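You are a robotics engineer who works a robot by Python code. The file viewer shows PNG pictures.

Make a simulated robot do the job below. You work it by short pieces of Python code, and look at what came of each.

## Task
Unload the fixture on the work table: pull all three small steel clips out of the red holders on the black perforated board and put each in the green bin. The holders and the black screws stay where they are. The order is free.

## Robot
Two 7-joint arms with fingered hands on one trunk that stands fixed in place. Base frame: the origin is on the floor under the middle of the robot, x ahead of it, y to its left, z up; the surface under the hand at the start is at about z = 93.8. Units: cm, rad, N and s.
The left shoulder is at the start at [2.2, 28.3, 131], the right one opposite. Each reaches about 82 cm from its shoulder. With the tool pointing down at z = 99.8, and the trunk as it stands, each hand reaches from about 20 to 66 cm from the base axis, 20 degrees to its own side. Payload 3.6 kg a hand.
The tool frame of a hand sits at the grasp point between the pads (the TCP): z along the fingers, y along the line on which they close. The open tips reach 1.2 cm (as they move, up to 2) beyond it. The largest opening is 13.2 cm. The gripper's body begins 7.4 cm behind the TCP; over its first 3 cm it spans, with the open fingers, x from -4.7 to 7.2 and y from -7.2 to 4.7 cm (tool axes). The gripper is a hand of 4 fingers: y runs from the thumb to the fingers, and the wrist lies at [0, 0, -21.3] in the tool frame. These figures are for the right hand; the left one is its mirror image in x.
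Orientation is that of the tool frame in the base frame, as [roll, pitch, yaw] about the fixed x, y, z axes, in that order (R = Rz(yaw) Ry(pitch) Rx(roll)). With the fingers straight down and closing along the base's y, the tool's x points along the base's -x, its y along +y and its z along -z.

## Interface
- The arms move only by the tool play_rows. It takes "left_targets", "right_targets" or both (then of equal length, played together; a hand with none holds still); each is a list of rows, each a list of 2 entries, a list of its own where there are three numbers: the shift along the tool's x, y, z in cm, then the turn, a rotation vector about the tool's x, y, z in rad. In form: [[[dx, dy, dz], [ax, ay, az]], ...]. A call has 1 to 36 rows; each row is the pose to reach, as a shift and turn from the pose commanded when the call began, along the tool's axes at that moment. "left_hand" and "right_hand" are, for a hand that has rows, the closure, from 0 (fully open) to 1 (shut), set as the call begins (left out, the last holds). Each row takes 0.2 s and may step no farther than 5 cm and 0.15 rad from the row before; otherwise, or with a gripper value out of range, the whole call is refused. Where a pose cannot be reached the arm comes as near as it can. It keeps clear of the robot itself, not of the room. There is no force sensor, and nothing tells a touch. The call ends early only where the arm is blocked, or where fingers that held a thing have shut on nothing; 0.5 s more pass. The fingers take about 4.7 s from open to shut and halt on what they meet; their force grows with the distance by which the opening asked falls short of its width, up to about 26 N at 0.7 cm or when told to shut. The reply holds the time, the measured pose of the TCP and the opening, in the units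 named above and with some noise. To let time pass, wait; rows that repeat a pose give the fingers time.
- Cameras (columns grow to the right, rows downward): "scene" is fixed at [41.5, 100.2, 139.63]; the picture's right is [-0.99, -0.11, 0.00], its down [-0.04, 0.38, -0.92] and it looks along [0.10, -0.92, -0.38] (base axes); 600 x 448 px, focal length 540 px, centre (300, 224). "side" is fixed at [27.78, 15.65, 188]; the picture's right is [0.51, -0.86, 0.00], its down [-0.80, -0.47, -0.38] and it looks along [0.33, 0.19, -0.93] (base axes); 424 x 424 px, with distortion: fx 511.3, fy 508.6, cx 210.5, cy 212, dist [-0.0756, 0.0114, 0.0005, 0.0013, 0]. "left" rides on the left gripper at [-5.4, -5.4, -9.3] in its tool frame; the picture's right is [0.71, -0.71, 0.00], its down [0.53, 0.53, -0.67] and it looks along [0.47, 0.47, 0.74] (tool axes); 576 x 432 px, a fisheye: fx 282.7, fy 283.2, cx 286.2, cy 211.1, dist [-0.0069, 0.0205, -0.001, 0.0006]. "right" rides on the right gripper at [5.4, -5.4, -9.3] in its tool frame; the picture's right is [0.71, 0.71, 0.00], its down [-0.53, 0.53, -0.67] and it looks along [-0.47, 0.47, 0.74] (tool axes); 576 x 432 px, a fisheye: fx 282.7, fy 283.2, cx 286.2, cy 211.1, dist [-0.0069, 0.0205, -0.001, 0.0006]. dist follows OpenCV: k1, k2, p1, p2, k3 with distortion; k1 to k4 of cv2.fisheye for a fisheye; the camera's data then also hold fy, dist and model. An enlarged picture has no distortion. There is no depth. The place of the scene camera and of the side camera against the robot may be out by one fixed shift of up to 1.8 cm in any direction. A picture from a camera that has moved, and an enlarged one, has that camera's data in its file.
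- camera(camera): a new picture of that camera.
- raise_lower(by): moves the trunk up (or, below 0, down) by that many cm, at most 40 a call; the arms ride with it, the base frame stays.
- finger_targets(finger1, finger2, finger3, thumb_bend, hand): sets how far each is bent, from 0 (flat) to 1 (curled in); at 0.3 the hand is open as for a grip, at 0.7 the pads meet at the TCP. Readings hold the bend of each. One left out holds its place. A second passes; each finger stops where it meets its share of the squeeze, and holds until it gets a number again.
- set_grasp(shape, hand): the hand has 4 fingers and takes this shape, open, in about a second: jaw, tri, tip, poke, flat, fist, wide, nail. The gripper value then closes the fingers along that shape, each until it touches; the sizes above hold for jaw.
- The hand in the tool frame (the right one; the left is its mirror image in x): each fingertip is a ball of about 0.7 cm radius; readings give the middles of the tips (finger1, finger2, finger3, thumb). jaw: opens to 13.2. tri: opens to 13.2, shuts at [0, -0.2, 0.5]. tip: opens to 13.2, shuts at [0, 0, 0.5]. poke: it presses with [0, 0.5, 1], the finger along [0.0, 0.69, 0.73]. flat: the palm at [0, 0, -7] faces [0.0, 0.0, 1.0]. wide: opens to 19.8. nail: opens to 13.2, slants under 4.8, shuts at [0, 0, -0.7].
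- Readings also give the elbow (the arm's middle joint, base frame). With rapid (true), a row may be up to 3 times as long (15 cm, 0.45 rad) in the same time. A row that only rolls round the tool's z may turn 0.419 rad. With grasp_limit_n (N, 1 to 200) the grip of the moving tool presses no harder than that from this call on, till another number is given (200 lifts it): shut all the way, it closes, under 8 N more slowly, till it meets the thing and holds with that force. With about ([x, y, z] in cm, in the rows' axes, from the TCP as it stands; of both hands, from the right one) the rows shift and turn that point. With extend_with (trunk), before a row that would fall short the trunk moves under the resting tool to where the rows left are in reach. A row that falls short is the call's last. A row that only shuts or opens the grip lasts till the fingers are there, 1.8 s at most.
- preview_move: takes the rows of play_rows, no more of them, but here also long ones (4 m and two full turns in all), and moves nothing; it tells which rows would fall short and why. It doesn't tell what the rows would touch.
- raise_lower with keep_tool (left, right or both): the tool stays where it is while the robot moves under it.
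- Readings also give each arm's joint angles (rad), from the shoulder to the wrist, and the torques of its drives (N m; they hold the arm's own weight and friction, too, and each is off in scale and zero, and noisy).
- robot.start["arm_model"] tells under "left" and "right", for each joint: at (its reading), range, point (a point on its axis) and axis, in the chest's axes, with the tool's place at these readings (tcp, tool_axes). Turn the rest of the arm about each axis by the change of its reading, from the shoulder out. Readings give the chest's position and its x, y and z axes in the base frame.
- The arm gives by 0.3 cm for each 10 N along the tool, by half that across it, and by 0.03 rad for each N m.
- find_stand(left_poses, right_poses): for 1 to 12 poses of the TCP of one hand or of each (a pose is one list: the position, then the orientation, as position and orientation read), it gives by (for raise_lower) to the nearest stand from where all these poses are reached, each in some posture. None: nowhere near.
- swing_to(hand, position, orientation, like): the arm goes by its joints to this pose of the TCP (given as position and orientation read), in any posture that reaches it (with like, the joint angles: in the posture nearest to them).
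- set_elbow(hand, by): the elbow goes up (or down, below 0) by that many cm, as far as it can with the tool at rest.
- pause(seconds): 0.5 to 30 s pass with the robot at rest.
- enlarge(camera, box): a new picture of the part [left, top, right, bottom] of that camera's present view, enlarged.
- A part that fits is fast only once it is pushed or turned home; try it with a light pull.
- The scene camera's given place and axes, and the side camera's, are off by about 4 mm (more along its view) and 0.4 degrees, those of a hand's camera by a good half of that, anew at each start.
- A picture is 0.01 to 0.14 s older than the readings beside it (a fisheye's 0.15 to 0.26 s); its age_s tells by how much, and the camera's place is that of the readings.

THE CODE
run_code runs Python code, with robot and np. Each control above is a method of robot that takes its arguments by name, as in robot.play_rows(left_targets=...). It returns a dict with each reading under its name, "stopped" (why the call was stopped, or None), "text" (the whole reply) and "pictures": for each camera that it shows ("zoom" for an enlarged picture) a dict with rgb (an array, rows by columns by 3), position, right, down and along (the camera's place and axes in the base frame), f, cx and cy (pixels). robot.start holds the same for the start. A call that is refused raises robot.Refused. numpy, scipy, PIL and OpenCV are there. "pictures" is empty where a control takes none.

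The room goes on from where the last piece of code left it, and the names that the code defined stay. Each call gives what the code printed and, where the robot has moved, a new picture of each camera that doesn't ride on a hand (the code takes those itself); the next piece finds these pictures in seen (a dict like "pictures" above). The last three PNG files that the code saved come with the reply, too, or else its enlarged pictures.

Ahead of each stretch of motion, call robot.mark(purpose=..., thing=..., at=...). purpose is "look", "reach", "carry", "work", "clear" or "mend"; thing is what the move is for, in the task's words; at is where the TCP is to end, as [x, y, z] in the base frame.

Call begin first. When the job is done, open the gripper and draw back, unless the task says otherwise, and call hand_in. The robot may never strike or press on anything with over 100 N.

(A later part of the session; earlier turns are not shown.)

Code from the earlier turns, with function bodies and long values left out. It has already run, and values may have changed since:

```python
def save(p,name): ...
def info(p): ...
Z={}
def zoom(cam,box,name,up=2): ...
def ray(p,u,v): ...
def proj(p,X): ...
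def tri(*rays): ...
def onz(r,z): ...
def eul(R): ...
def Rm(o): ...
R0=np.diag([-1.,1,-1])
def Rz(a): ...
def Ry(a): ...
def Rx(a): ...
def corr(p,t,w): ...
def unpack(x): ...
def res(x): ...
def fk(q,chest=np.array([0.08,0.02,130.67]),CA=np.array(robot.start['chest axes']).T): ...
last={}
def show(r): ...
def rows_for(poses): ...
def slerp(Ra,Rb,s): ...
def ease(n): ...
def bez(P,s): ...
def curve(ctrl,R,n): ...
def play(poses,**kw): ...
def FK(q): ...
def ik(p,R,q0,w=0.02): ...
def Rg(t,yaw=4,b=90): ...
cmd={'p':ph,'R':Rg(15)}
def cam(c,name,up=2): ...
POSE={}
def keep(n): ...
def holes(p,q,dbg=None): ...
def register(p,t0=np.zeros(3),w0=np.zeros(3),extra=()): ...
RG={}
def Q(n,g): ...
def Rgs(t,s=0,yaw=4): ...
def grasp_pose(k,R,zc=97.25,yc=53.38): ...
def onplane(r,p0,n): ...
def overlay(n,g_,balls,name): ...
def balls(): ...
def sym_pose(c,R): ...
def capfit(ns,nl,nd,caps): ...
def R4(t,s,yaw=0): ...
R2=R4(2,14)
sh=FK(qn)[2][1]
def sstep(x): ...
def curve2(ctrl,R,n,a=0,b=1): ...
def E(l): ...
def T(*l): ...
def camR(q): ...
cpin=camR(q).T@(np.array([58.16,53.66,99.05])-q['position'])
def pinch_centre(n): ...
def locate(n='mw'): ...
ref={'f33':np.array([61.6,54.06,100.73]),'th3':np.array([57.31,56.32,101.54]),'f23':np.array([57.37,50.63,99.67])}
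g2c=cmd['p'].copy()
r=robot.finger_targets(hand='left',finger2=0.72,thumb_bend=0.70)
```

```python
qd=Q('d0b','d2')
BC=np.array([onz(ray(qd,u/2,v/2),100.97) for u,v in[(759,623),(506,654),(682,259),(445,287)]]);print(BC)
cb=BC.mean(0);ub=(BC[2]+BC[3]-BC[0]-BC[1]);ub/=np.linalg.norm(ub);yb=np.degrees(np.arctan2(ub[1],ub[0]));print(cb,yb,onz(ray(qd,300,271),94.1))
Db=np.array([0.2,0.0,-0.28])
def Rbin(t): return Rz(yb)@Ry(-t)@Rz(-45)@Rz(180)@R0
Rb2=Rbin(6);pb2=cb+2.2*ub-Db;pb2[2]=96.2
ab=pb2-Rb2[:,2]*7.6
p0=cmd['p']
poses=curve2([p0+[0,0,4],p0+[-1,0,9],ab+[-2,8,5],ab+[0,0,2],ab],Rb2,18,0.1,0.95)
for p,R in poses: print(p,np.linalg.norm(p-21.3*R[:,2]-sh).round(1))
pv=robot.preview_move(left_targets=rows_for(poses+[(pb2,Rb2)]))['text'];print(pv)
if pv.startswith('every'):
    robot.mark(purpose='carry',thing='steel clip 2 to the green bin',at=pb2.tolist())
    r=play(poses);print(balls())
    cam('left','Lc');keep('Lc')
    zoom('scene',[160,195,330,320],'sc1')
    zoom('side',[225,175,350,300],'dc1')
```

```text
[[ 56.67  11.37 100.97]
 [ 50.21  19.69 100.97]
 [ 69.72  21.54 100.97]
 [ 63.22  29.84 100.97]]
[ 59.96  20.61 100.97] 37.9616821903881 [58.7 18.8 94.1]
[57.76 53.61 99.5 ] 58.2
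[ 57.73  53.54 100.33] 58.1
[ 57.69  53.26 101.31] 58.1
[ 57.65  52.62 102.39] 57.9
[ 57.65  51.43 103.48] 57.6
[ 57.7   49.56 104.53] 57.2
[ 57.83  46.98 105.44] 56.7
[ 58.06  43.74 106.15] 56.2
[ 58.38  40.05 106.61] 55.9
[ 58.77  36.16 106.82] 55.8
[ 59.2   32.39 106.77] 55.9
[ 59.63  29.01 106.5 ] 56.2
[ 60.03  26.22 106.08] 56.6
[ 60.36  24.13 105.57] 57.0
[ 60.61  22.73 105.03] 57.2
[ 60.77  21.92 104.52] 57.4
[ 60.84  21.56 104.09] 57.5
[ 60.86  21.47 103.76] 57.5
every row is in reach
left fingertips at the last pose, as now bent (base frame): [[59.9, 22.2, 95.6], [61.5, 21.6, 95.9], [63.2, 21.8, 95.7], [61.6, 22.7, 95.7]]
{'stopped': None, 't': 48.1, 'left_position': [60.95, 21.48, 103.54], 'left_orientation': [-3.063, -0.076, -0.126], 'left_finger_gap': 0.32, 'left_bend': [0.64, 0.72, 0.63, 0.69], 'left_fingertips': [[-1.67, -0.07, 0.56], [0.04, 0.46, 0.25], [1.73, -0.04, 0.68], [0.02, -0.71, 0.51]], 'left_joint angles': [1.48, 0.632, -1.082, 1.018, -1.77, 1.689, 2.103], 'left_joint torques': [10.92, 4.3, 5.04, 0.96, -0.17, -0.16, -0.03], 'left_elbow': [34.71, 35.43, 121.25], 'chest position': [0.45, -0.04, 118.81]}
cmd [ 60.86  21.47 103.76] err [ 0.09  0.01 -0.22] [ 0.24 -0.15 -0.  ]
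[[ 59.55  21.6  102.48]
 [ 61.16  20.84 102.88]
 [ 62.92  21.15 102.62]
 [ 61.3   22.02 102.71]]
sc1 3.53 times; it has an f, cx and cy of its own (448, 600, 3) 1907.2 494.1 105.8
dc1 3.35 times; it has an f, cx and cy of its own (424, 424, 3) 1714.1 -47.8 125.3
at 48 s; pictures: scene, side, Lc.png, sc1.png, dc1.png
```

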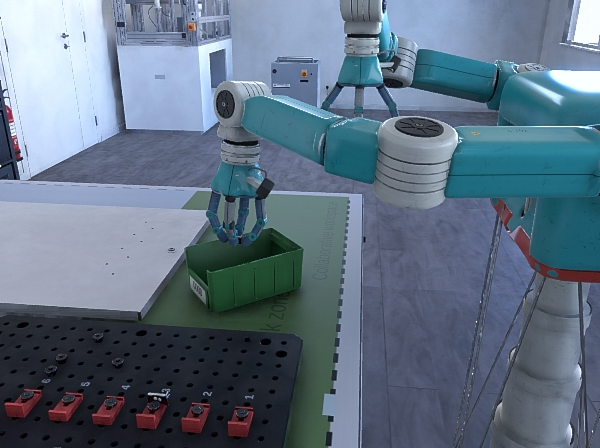

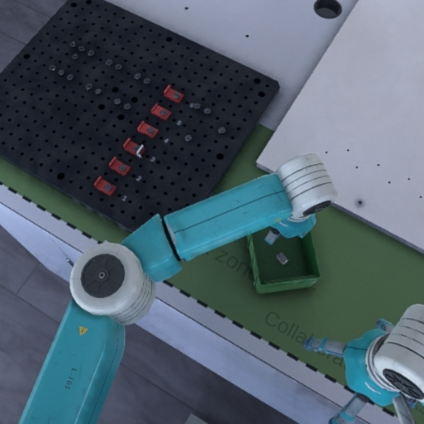

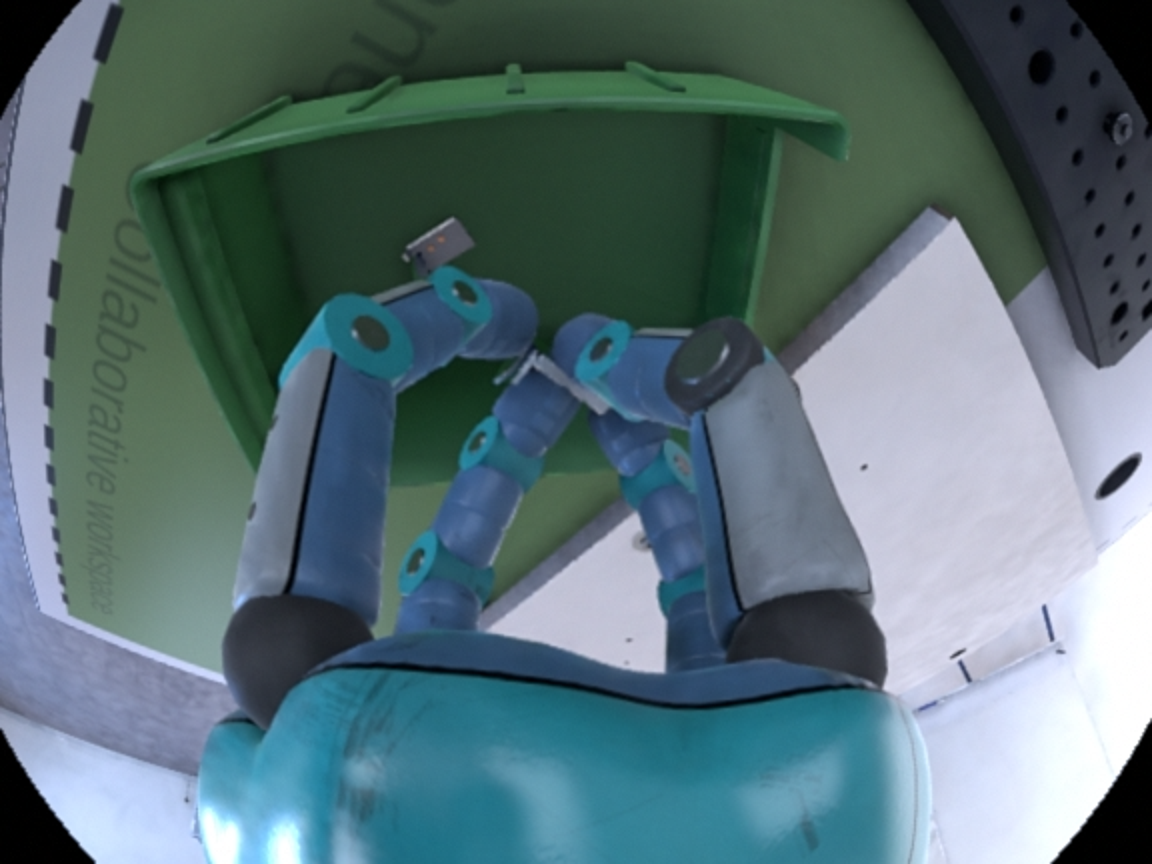

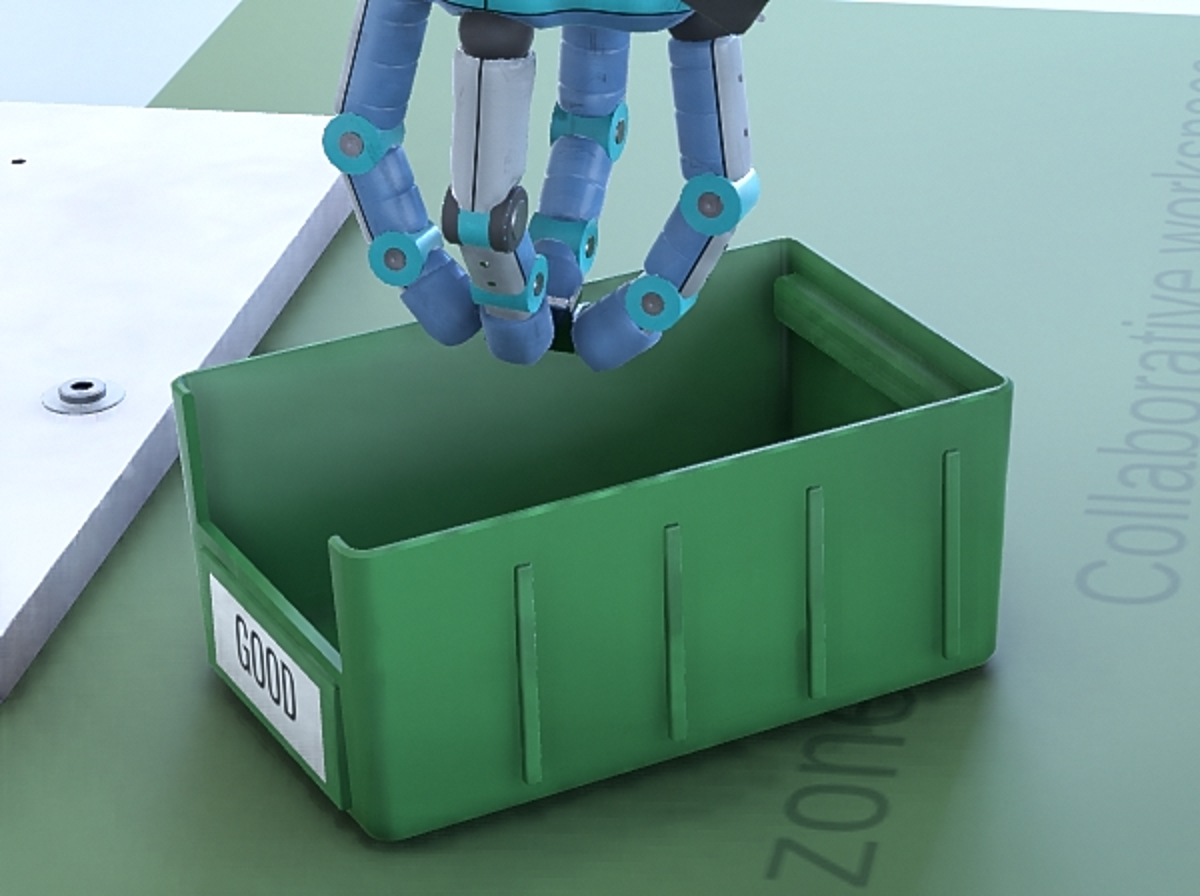

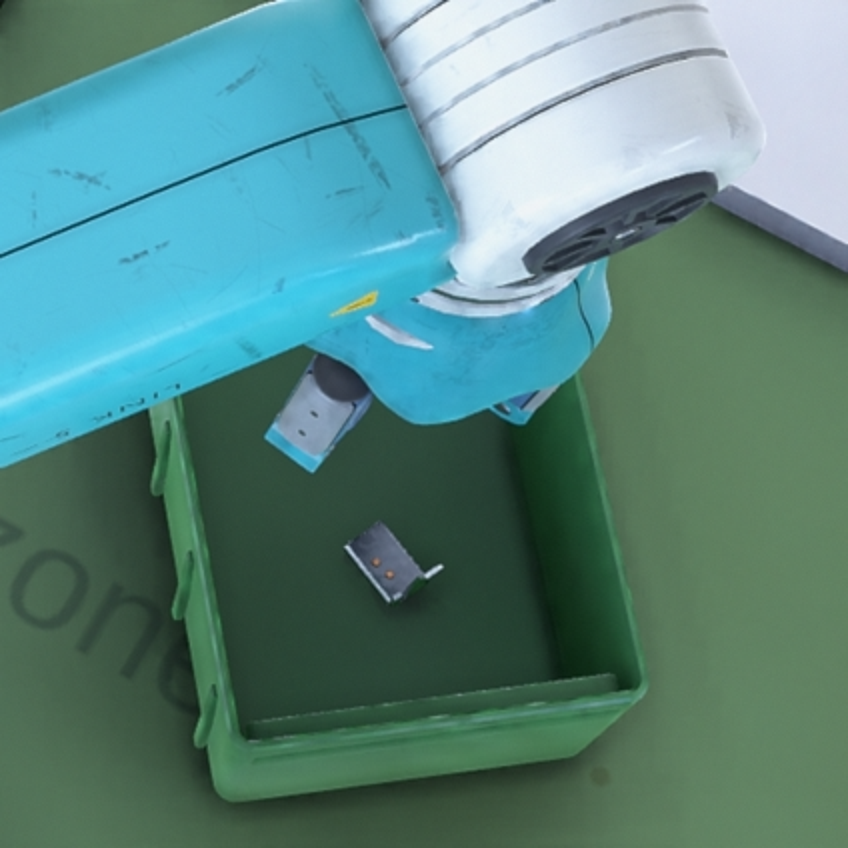

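```python
vb=np.array([-ub[1],ub[0],0])
q=corr(Z['Lc'],np.zeros(3),RG['m1'][3:]);pc=q['position']+camR(q)@cpin
dz=(Pz:=POSE['Lc']['p'][2]-0.5-0.28)-100.97
o=[(onz(ray(q,u/2,v/2),pc[2]-dz)-pc)@vb for u,v in[(560,104),(300,133),(780,112),(570,474),(410,486)]];print(o)
off=(np.mean(o[:3])+np.mean(o[3:]))/2;print(off)
if abs(off)<0.5:
    pb2=pb2+0.7*off*vb
    r=play(curve([cmd['p']+0.7*off*vb+Rb2[:,2]*2.5,pb2],Rb2,7))
    robot.mark(purpose='clear',thing='steel clip 2 in the green bin',at=ab.tolist())
    r=robot.finger_targets(hand='left',finger1=0.61,finger3=0.61,finger2=0.65,thumb_bend=0.61);show(r)
    cam('left','Lc2')
    zoom('scene',[160,195,330,320],'sc2')
```

```text
[np.float64(5.520380658425657), np.float64(5.492834820847532), np.float64(5.547954420193655), np.float64(-5.367028156728202), np.float64(-5.427424178831397)]
0.061581899354574254
{'stopped': None, 't': 49.7, 'left_position': [61.37, 21.96, 96.24], 'left_orientation': [-3.063, -0.076, -0.124], 'left_finger_gap': 0.32, 'left_bend': [0.64, 0.72, 0.63, 0.69], 'left_fingertips': [[-1.67, -0.07, 0.56], [0.04, 0.46, 0.25], [1.73, -0.04, 0.68], [0.02, -0.71, 0.51]], 'left_joint angles': [1.375, 0.593, -1.122, 0.984, -1.82, 1.564, 2.086], 'left_joint torques': [11.08, 4.46, 4.77, 1.18, -0.18, -0.11, -0.07], 'left_elbow': [34.62, 35.43, 117.18], 'chest position': [0.45, -0.04, 118.81]}
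cmd [61.46 22.   96.2 ] err [-0.09 -0.04  0.04] [ 0.24 -0.15  0.11]
{'stopped': None, 't': 50.9, 'left_position': [61.42, 22.03, 96.24], 'left_orientation': [-3.063, -0.076, -0.126], 'left_finger_gap': 1.56, 'left_bend': [0.61, 0.65, 0.61, 0.61], 'left_fingertips': [[-2.1, 0.0, 0.55], [0.03, 1.53, 0.54], [2.17, -0.03, 0.66], [-0.03, -2.18, 0.51]], 'left_joint angles': [1.375, 0.593, -1.122, 0.984, -1.82, 1.564, 2.087], 'left_joint torques': [11.16, 4.57, 4.76, 0.84, -0.11, -0.07, -0.06], 'left_elbow': [34.62, 35.43, 117.18], 'chest position': [0.45, -0.04, 118.81]}
sc2 3.53 times; it has an f, cx and cy of its own (448, 600, 3) 1907.2 494.1 105.8
at 51 s; pictures: scene, side, Lc2.png, sc2.png
```

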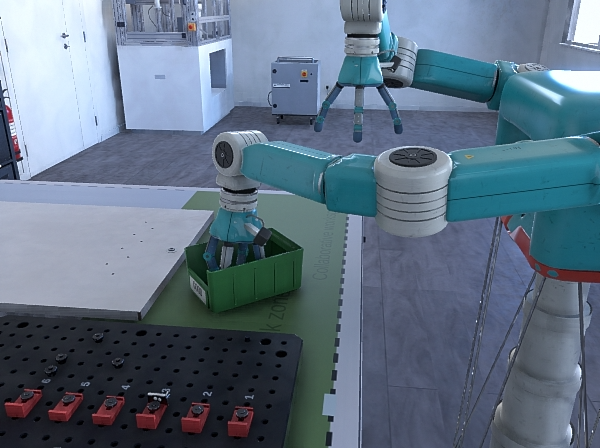

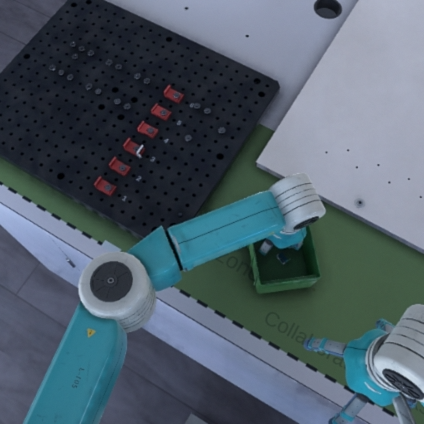

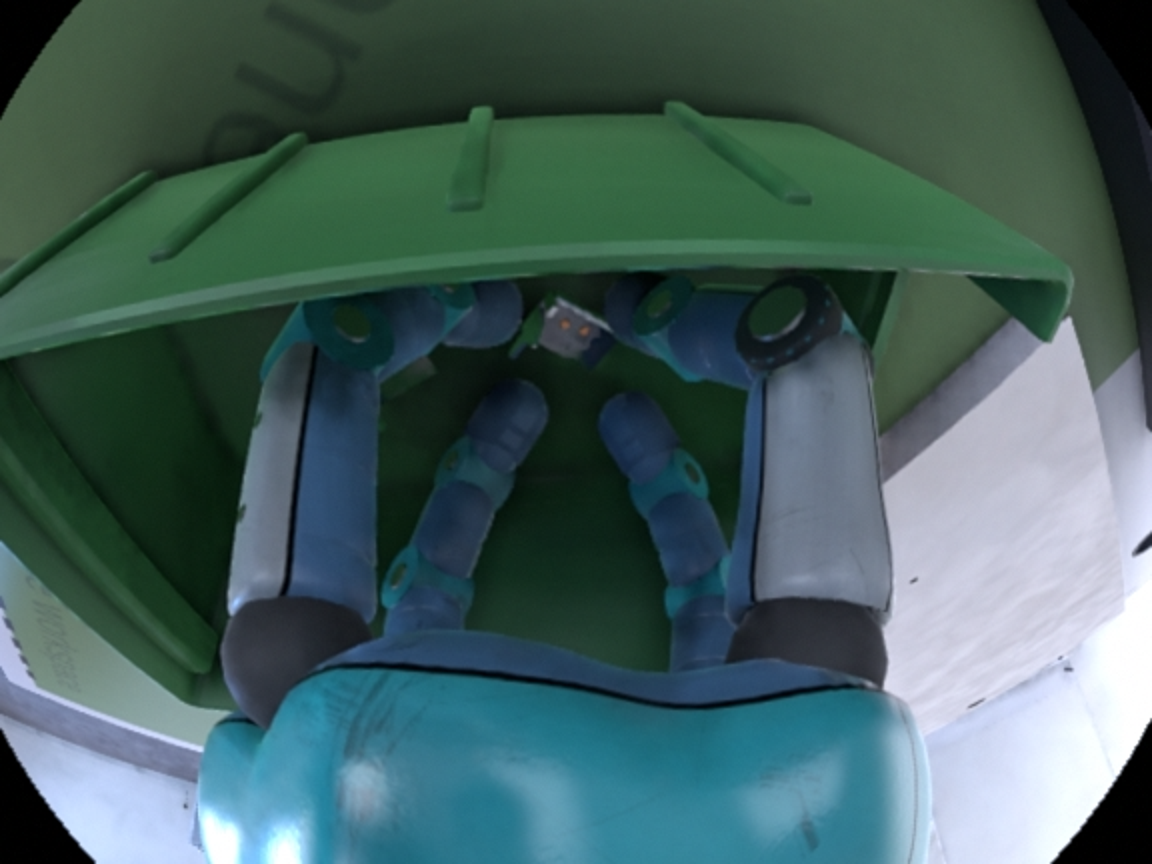

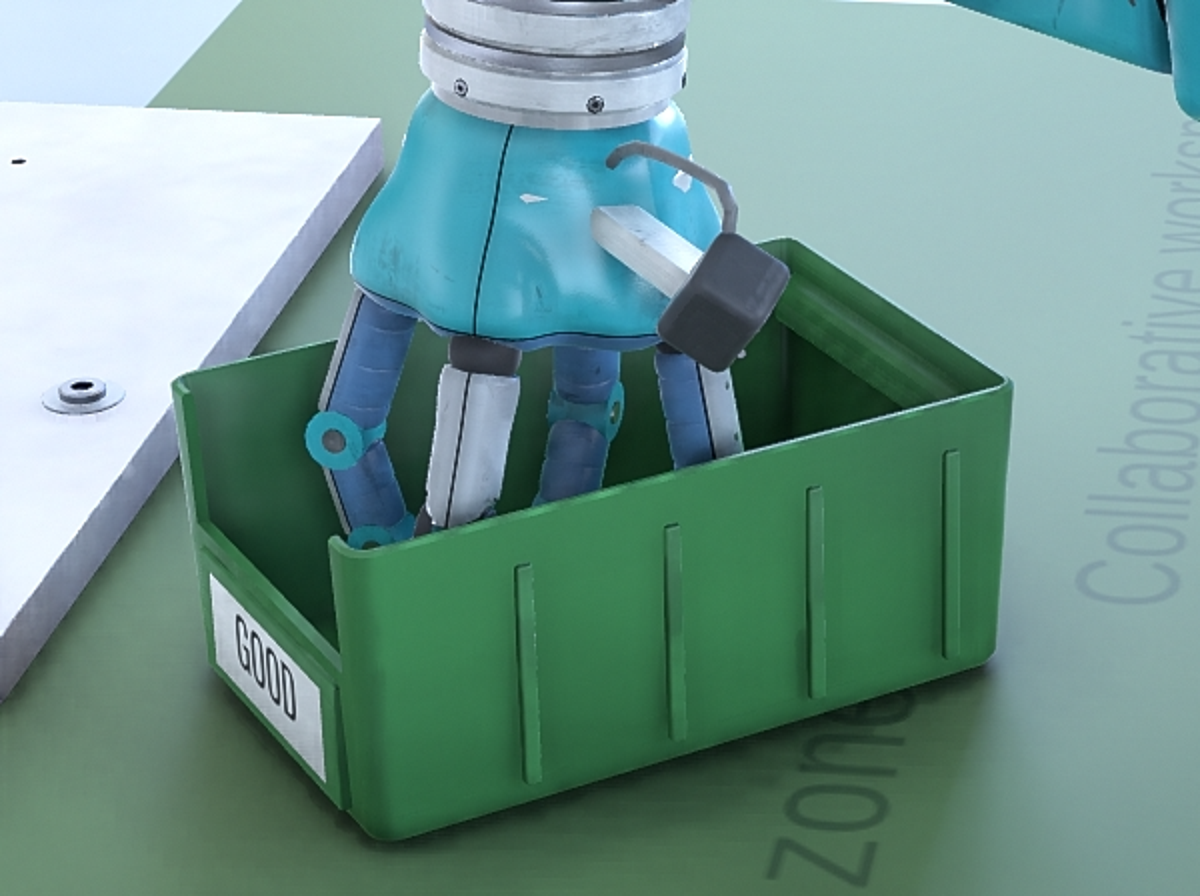

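```python
Dc=np.array([0.25,-0.2,-0.47])
R3=R4(10.6,17);g3=np.array([63.08,53.55,97.3])-Dc-0.5*R3[:,2];print(g3,np.linalg.norm(g3-21.3*R3[:,2]-sh))
p0=cmd['p'];zt=cmd['R'][:,2];h3=g3+[0,0,1.8]
poses=curve2([p0-zt*6,p0-zt*12,p0-zt*14,h3+[-3,-14,9],h3+[-.5,-.5,6],h3+[0,0,2],h3],R3,24,0.27,0.85)
for p,R in poses: print(p,((p-p0)@vb).round(2),np.linalg.norm(p-21.3*R[:,2]-sh).round(1))
print(robot.preview_move(left_targets=rows_for(poses+[(g3,R3)]))['text'])
```

```text
[62.74 53.6  98.24] 59.64278456417043
[61.38 21.93 97.17] 0.0 57.6
[61.29 21.86 98.33] 0.0 57.5
[61.18 21.8  99.63] 0.02 57.5
[ 61.06  21.79 101.02] 0.09 57.4
[ 60.94  21.9  102.42] 0.24 57.4
[ 60.82  22.22 103.78] 0.57 57.3
[ 60.72  22.87 105.01] 1.15 57.3
[ 60.63  23.96 106.07] 2.06 57.2
[ 60.57  25.57 106.9 ] 3.36 57.1
[ 60.56  27.72 107.46] 5.07 56.9
[ 60.6   30.4  107.75] 7.16 56.7
[ 60.7   33.5  107.77] 9.54 56.5
[ 60.86  36.84 107.52] 12.08 56.5
[ 61.08  40.24 107.05] 14.62 56.7
[ 61.34  43.49 106.4 ] 17.02 57.0
[ 61.62  46.38 105.61] 19.13 57.5
[ 61.91  48.8  104.74] 20.86 58.0
[ 62.16  50.67 103.85] 22.17 58.5
[ 62.38  51.99 102.97] 23.09 58.9
[ 62.54  52.84 102.16] 23.65 59.3
[ 62.65  53.31 101.45] 23.96 59.5
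[ 62.71  53.52 100.86] 24.09 59.6
[ 62.74  53.59 100.39] 24.13 59.6
[ 62.74  53.6  100.04] 24.13 59.6
every row is in reach
left fingertips at the last pose, as now bent (base frame): [[60.8, 53.7, 97.4], [62.9, 52.3, 97.3], [64.9, 53.8, 98.1], [62.7, 55.9, 98.4]]
at 51 s; pictures: scene, side
```

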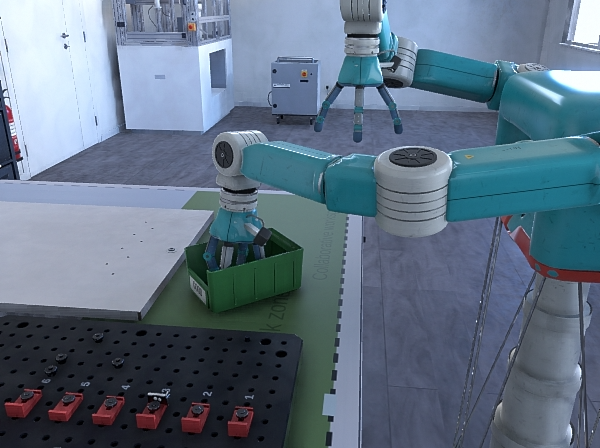

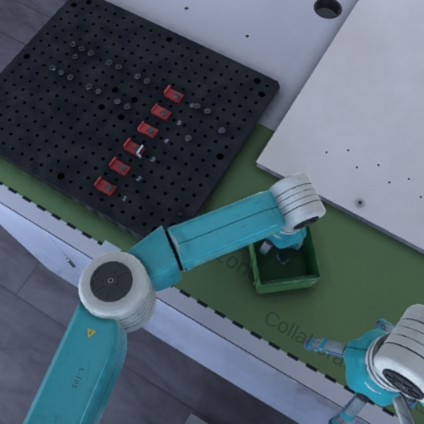

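```python
robot.mark(purpose='reach',thing='steel clip in holder 3',at=g3.tolist())
r=play(poses);print(balls())
c=locate()
zoom('left',[190,80,390,280],'n1');keep('n1')
zoom('scene',[105,345,205,425],'t5')
zoom('side',[140,130,340,330],'d0c')
```

```text
{'stopped': None, 't': 56.1, 'left_position': [62.77, 53.48, 99.85], 'left_orientation': [-2.845, -0.184, 0.003], 'left_finger_gap': 1.56, 'left_bend': [0.61, 0.65, 0.61, 0.61], 'left_fingertips': [[-2.1, 0.0, 0.55], [0.03, 1.53, 0.54], [2.17, -0.03, 0.66], [-0.03, -2.18, 0.51]], 'left_joint angles': [1.323, 0.965, -1.145, 0.754, -1.911, 1.415, 1.672], 'left_joint torques': [10.62, 5.52, 3.94, 0.4, -0.32, -0.24, -0.12], 'left_elbow': [30.04, 45.83, 119.65], 'chest position': [0.43, -0.03, 118.81]}
cmd [ 62.74  53.6  100.04] err [ 0.03 -0.12 -0.19] [-0.01  0.06  0.17]
[[61.   53.43 98.57]
 [63.18 51.98 98.53]
 [65.22 53.51 99.26]
 [62.91 55.51 99.61]]
10 holes 0.1 [ 0.38 -0.11 -0.04] [-0.17  0.17 -0.21]
pinch centre [63.2  53.43 99.01]
n1 2.55 times; it has an f, cx and cy of its own (576, 576, 3) 719.9 275.8 383.3
t5 5.60 times; it has an f, cx and cy of its own (448, 600, 3) 3026.0 1112.0 -677.6
d0c 2.09 times; it has an f, cx and cy of its own (424, 424, 3) 1070.7 149.6 173.6
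at 56 s; pictures: scene, side, n1.png, t5.png, d0c.png
```

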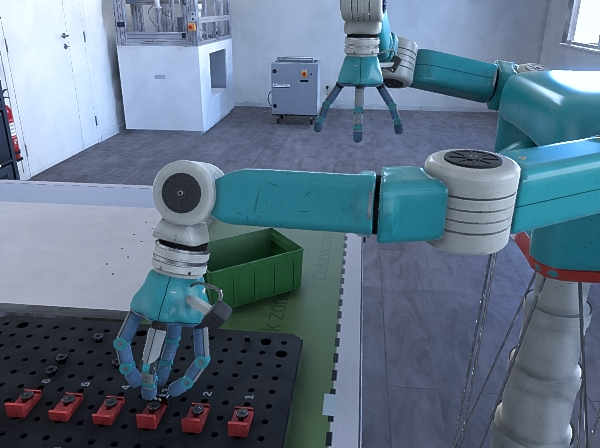

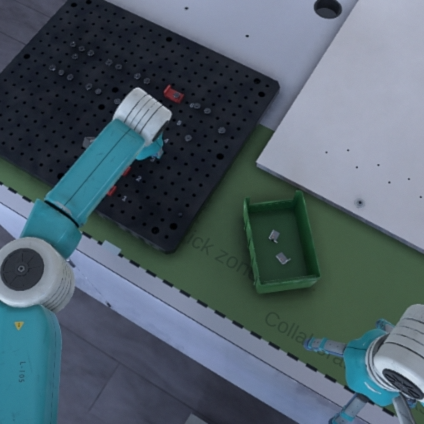

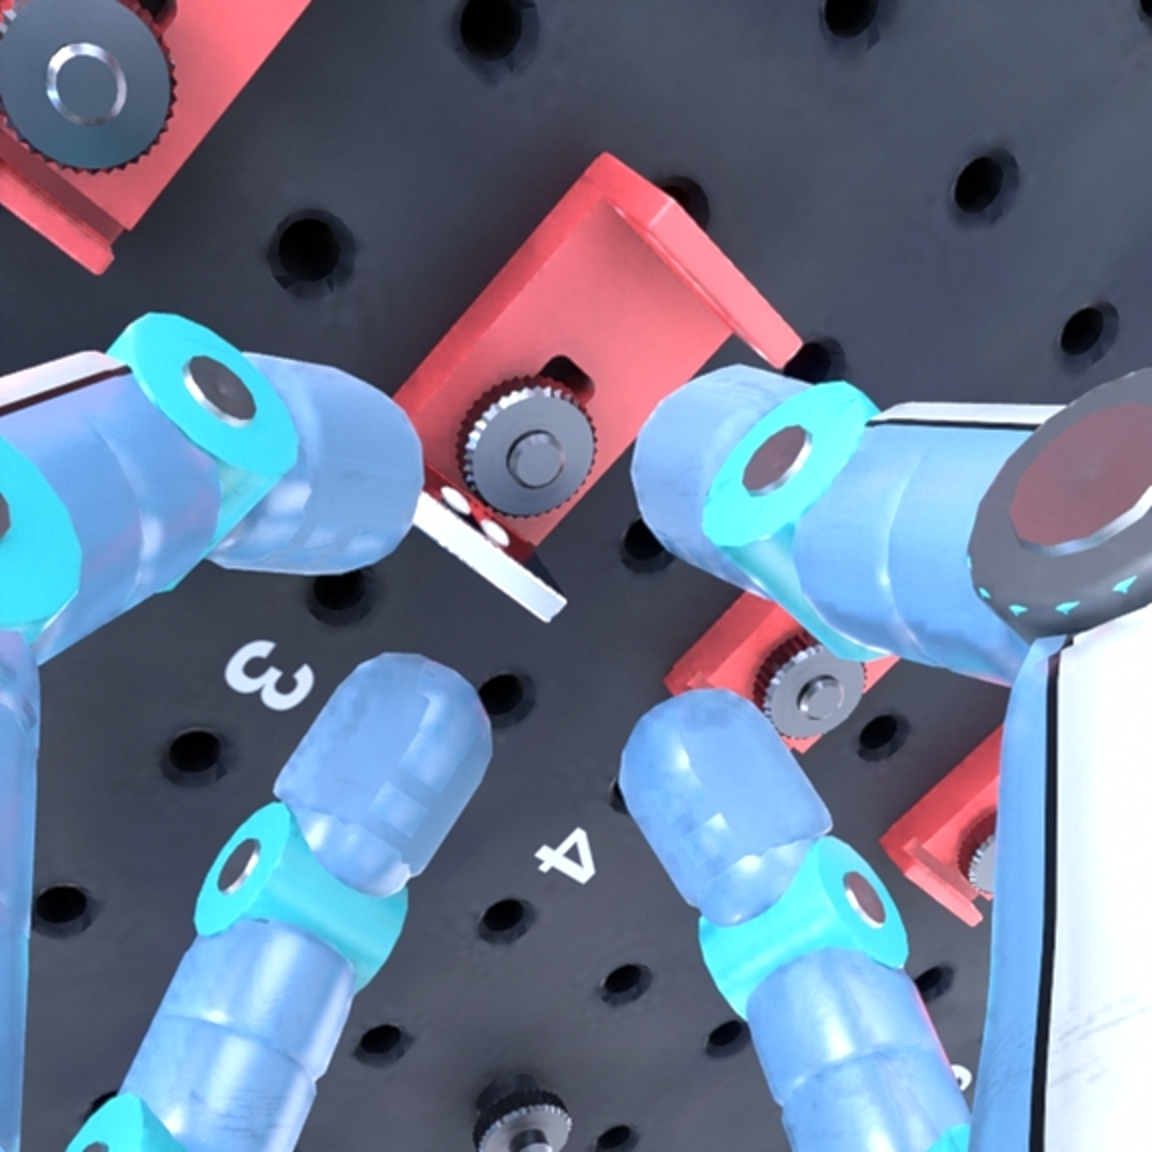

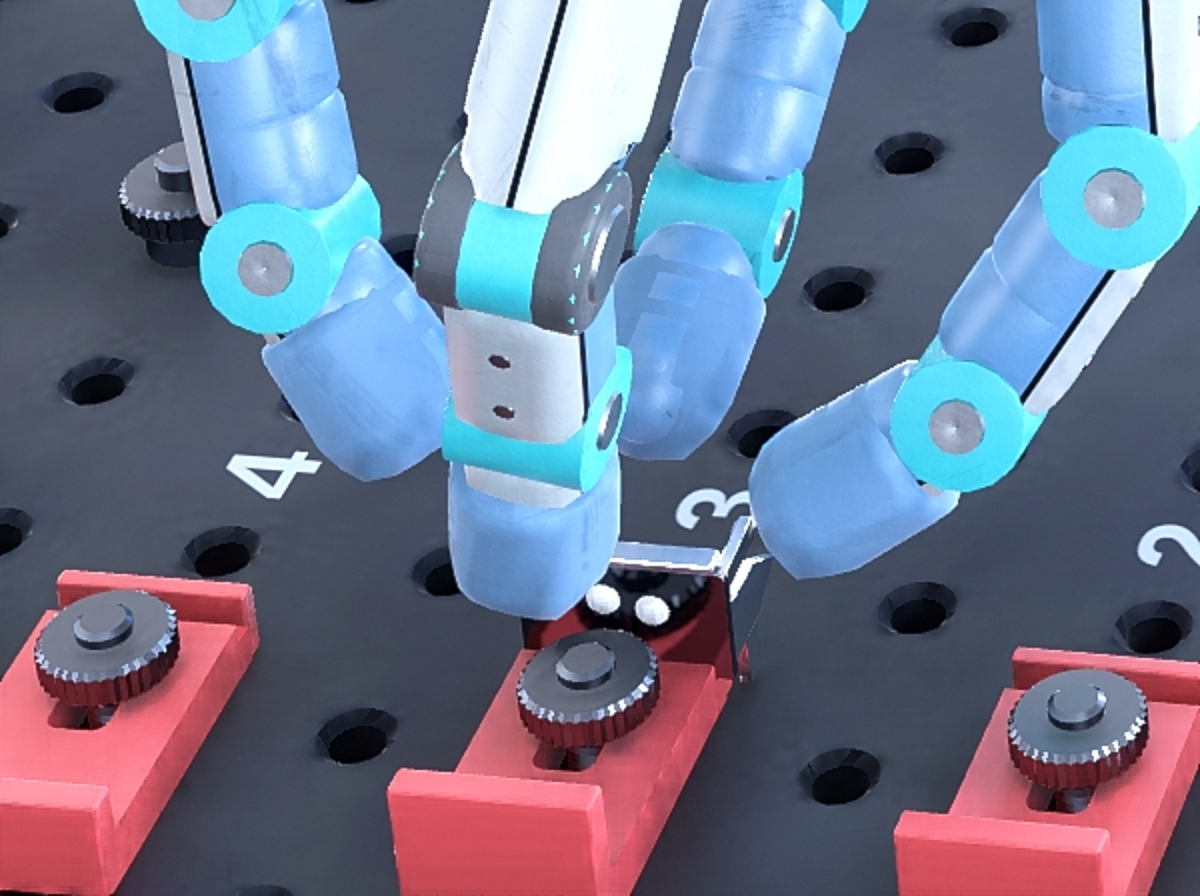

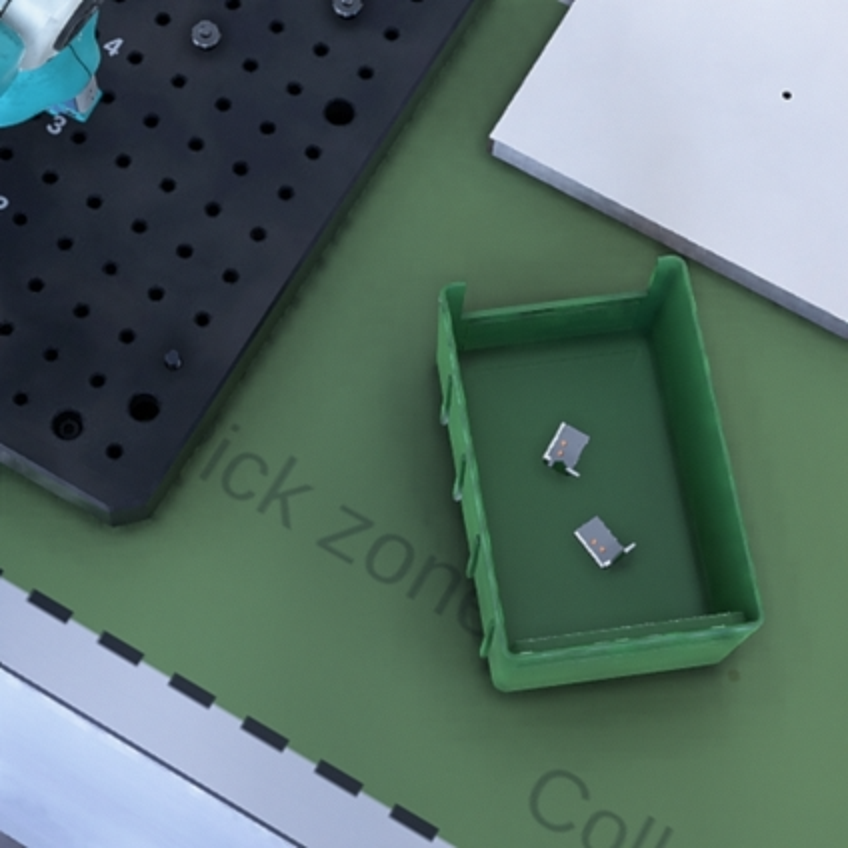

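```python
RG['n1']=RG['mw']
for nm,uv in[('+y far',(567,602)),('-y far',(548,622))]: print(nm,onz(ray(Q('n1','n1'),uv[0]/2,uv[1]/2),97.75))
Rt=POSE['n1']['R'];Rm1=POSE['m1']['R']
for k,l in{'f33':[('t5',265,268),('n1',865,899)],'th3':[('t5',611,421),('n1',777,459)],'f23':[('t5',785,235),('n1',239,866)]}.items():
    P,e=T(*l);print(k,P-Rt@Rm1.T@(ref[k]-[58.16,53.66,99.05]),np.array(e))
qc=np.array(last['left_joint angles']);e0=cmd['p']-FK(qc)[0]
for t in(10.6,8,7,6,5):
    R=R4(t,16);g=cmd['p']+0.5*R3[:,2]+[-0.1,0.1,-1.75]-0.5*R[:,2]
    print(t,ik(g-e0,R,qc),robot.preview_move(left_targets=rows_for([(g,R),(g+[0,0,1],R)]))['text'].split('\n')[0])
```

```text
+y far [64.15 53.62 97.75]
-y far [64.15 53.35 97.75]
f33 [63.12 53.44 98.99] [0.03 0.03]
th3 [63.2  53.41 98.95] [0.04 0.04]
f23 [63.21 53.33 98.93] [0.04 0.04]
10.6 (array([ 1.29,  0.96, -1.14,  0.74, -1.9 ,  1.39,  1.66]), np.float64(1.21625176974795e-06)) every row is in reach
8 (array([ 1.32,  0.9 , -1.15,  0.62, -1.9 ,  1.42,  1.59]), np.float64(1.5603664249834132e-05)) every row is in reach
7 (array([ 1.34,  0.87, -1.15,  0.56, -1.9 ,  1.42,  1.56]), np.float64(2.5570241971642194e-05)) every row is in reach
6 (array([ 1.35,  0.84, -1.15,  0.5 , -1.9 ,  1.43,  1.52]), np.float64(4.210136079788722e-05)) every row is in reach
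5 (array([ 1.37,  0.8 , -1.16,  0.41, -1.9 ,  1.44,  1.48]), np.float64(7.886131275783149e-05)) every row is in reach
at 56 s; pictures: scene, side
```

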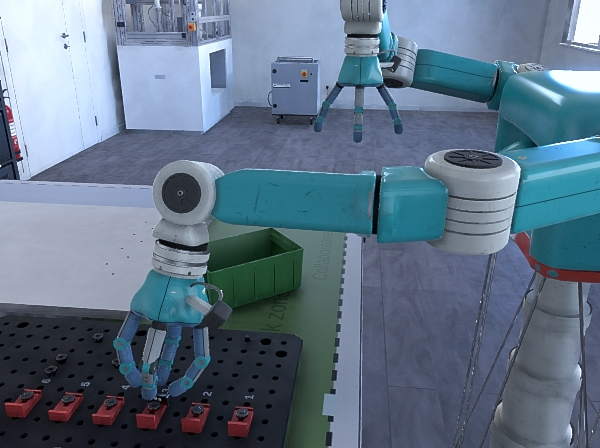

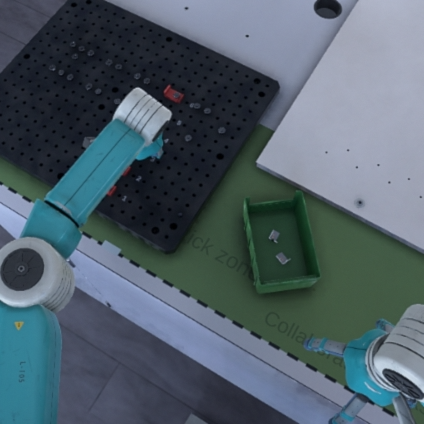

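```python
R3b=R4(6,16);g3=cmd['p']+0.5*R3[:,2]+[-0.08,0.08,-1.78]-0.5*R3b[:,2]
robot.mark(purpose='reach',thing='steel clip in holder 3',at=g3.tolist())
r=play(curve2([g3+[0,0,1.5],g3+[0,0,0.7],g3],R3b,7,0,0.75));print(balls())
c=locate()
ok=np.all(np.abs(c-[63.08,53.54,97.25])<[.18,.1,.13])
if ok:
    r=robot.finger_targets(hand='left',finger1=0.648,finger3=0.648);show(r);print(balls())
zoom('left',[200,100,380,280],'n2');keep('n2')
zoom('scene',[105,355,205,435],'t6')
```

```text
{'stopped': None, 't': 57.8, 'left_position': [62.52, 53.79, 98.2], 'left_orientation': [-2.861, -0.107, 0.001], 'left_finger_gap': 1.56, 'left_bend': [0.61, 0.65, 0.61, 0.61], 'left_fingertips': [[-2.1, 0.0, 0.55], [0.03, 1.53, 0.54], [2.17, -0.03, 0.66], [-0.03, -2.18, 0.51]], 'left_joint angles': [1.347, 0.857, -1.159, 0.527, -1.892, 1.435, 1.541], 'left_joint torques': [10.69, 5.43, 3.27, 0.4, -0.23, -0.21, -0.12], 'left_elbow': [31.97, 42.82, 119.53], 'chest position': [0.43, -0.01, 118.81]}
cmd [62.7  53.69 98.27] err [-0.18  0.1  -0.07] [ 0.08 -0.13  0.07]
[[60.69 53.74 97.07]
 [62.85 52.27 96.89]
 [64.94 53.8  97.43]
 [62.68 55.83 97.93]]
6 holes 0.07 [ 0.44 -0.2   0.07] [-0.16  0.2  -0.29]
pinch centre [62.98 53.64 97.29]
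{'stopped': None, 't': 59.1, 'left_position': [62.54, 53.76, 98.24], 'left_orientation': [-2.861, -0.107, 0.001], 'left_finger_gap': 1.2, 'left_bend': [0.64, 0.65, 0.64, 0.61], 'left_fingertips': [[-1.7, -0.06, 0.55], [0.03, 1.53, 0.54], [1.7, 0.03, 0.5], [-0.03, -2.18, 0.51]], 'left_joint angles': [1.347, 0.857, -1.159, 0.525, -1.892, 1.435, 1.539], 'left_joint torques': [10.84, 5.82, 3.27, 0.4, -0.28, -0.17, -0.08], 'left_elbow': [31.97, 42.82, 119.53], 'chest position': [0.44, -0.03, 118.81]}
[[61.1  53.77 97.17]
 [62.87 52.24 96.93]
 [64.48 53.67 97.56]
 [62.7  55.8  97.97]]
n2 2.92 times; it has an f, cx and cy of its own (576, 576, 3) 825.4 274.7 359.3
t6 5.60 times; it has an f, cx and cy of its own (448, 600, 3) 3026.0 1112.0 -733.6
at 59 s; pictures: scene, side, n2.png, t6.png
```

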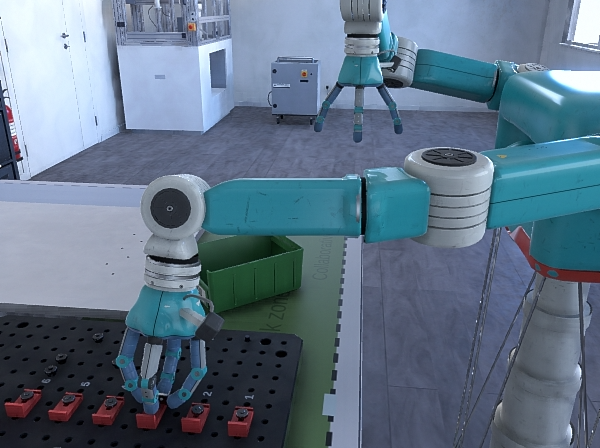

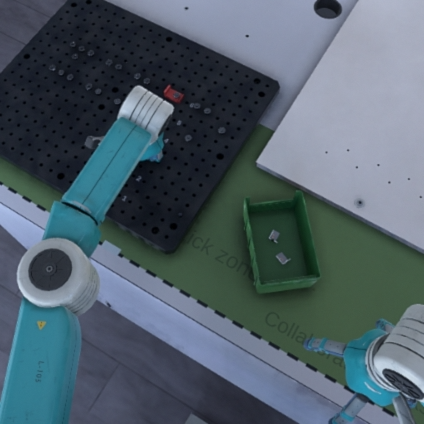

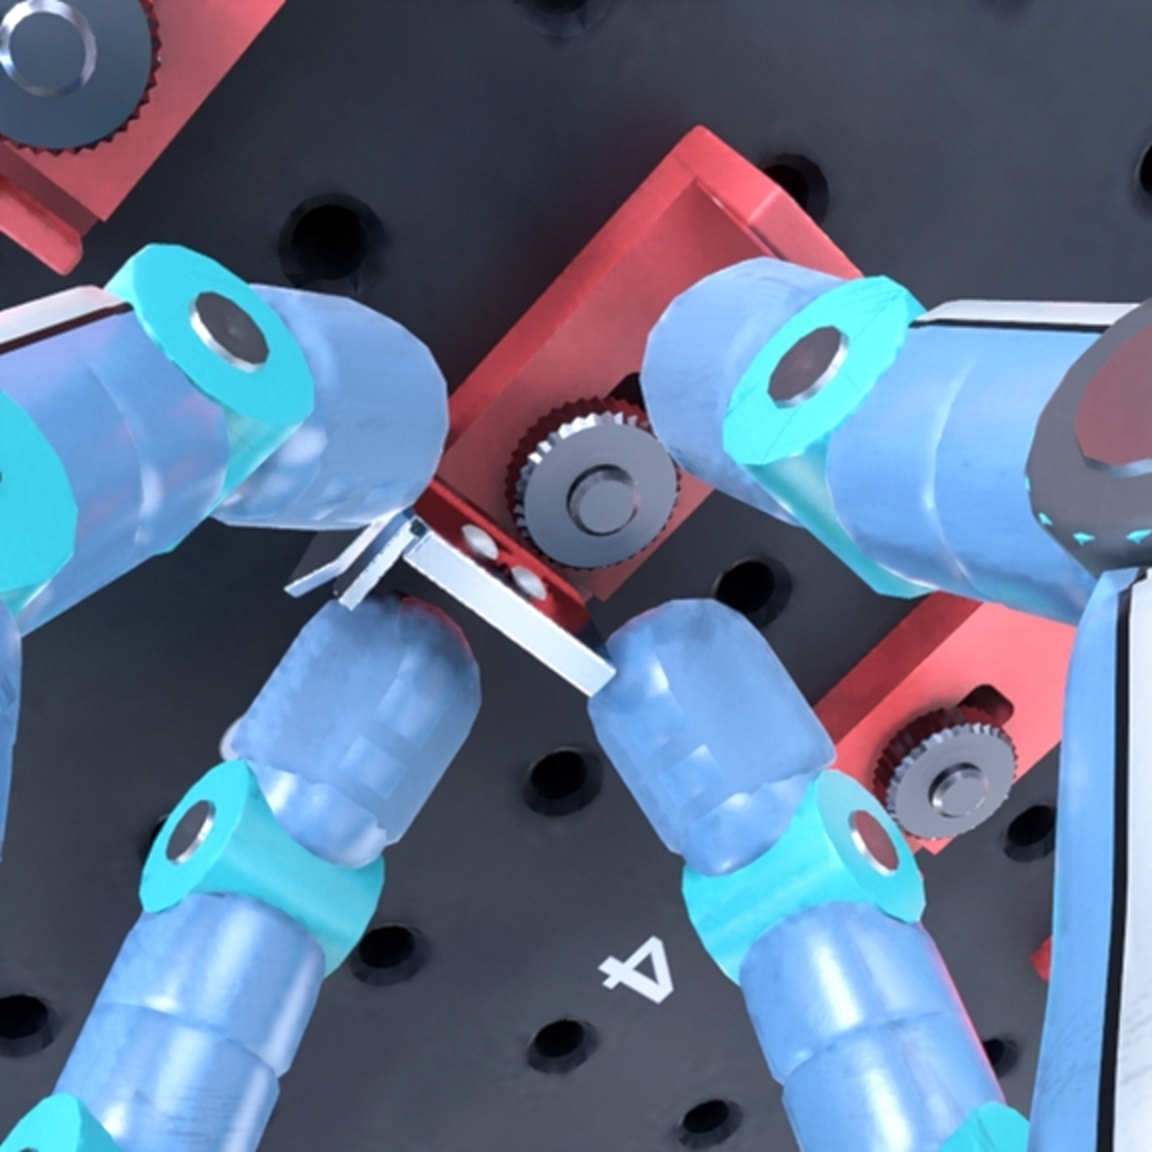

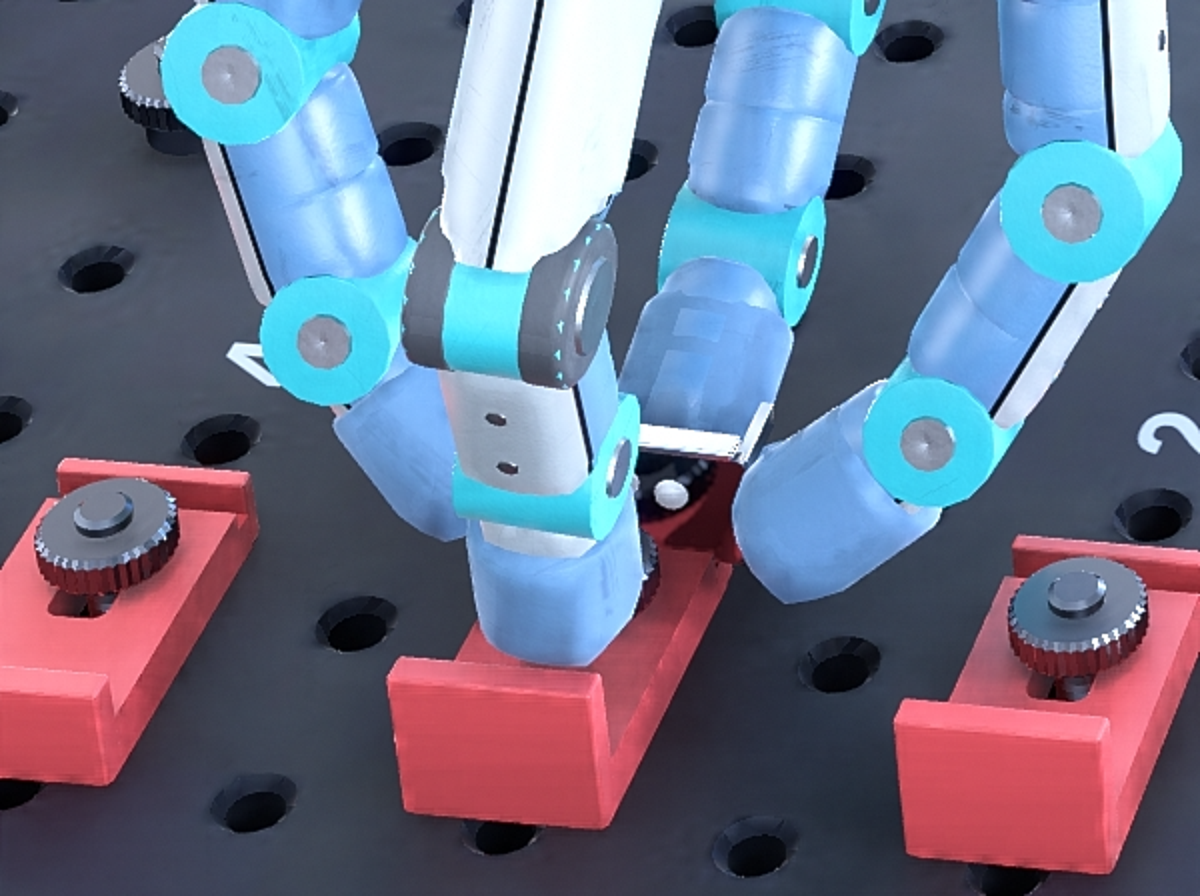

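```python
robot.mark(purpose='work',thing='steel clip in holder 3',at=(cmd['p']+[0,0,0.6]).tolist())
g3c=cmd['p'].copy()
r=play([(g3c+[0,0.0,0.3],R3b),(g3c+[0,0.0,0.6],R3b)]);print(balls())
r=robot.finger_targets(hand='left',finger2=0.715,thumb_bend=0.705);show(r);print(balls())
zoom('left',[200,100,380,280],'n3');keep('n3')
zoom('scene',[105,355,205,435],'t7')
```

```text
{'stopped': None, 't': 60.1, 'left_position': [62.67, 53.75, 98.8], 'left_orientation': [-2.861, -0.107, 0.003], 'left_finger_gap': 1.2, 'left_bend': [0.64, 0.65, 0.64, 0.61], 'left_fingertips': [[-1.7, 0.03, 0.61], [0.03, 1.53, 0.54], [1.65, -0.04, 0.65], [-0.03, -2.18, 0.51]], 'left_joint angles': [1.358, 0.859, -1.159, 0.518, -1.892, 1.442, 1.532], 'left_joint torques': [10.89, 5.04, 3.35, 0.39, -0.22, -0.16, -0.13], 'left_elbow': [31.76, 42.5, 119.76], 'chest position': [0.45, -0.03, 118.81]}
cmd [62.7  53.69 98.87] err [-0.03  0.06 -0.07] [ 0.08 -0.13  0.18]
[[61.24 53.69 97.65]
 [63.   52.23 97.49]
 [64.58 53.77 97.99]
 [62.82 55.79 98.53]]
{'stopped': None, 't': 61.3, 'left_position': [62.69, 53.59, 98.85], 'left_orientation': [-2.862, -0.107, 0.0], 'left_finger_gap': 0.3, 'left_bend': [0.64, 0.72, 0.64, 0.7], 'left_fingertips': [[-1.71, 0.0, 0.54], [-0.05, 0.46, 0.35], [1.65, -0.04, 0.65], [0.01, -0.66, 0.46]], 'left_joint angles': [1.36, 0.857, -1.159, 0.52, -1.89, 1.443, 1.534], 'left_joint torques': [10.22, 6.46, 2.65, 0.02, -0.77, -0.05, -0.03], 'left_elbow': [31.76, 42.5, 119.76], 'chest position': [0.43, -0.07, 118.81]}
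[[61.25 53.54 97.77]
 [62.89 53.04 98.  ]
 [64.6  53.61 98.04]
 [62.93 54.15 98.21]]
n3 2.92 times; it has an f, cx and cy of its own (576, 576, 3) 825.4 274.7 359.3
t7 5.60 times; it has an f, cx and cy of its own (448, 600, 3) 3026.0 1112.0 -733.6
at 61 s; pictures: scene, side, n3.png, t7.png
```

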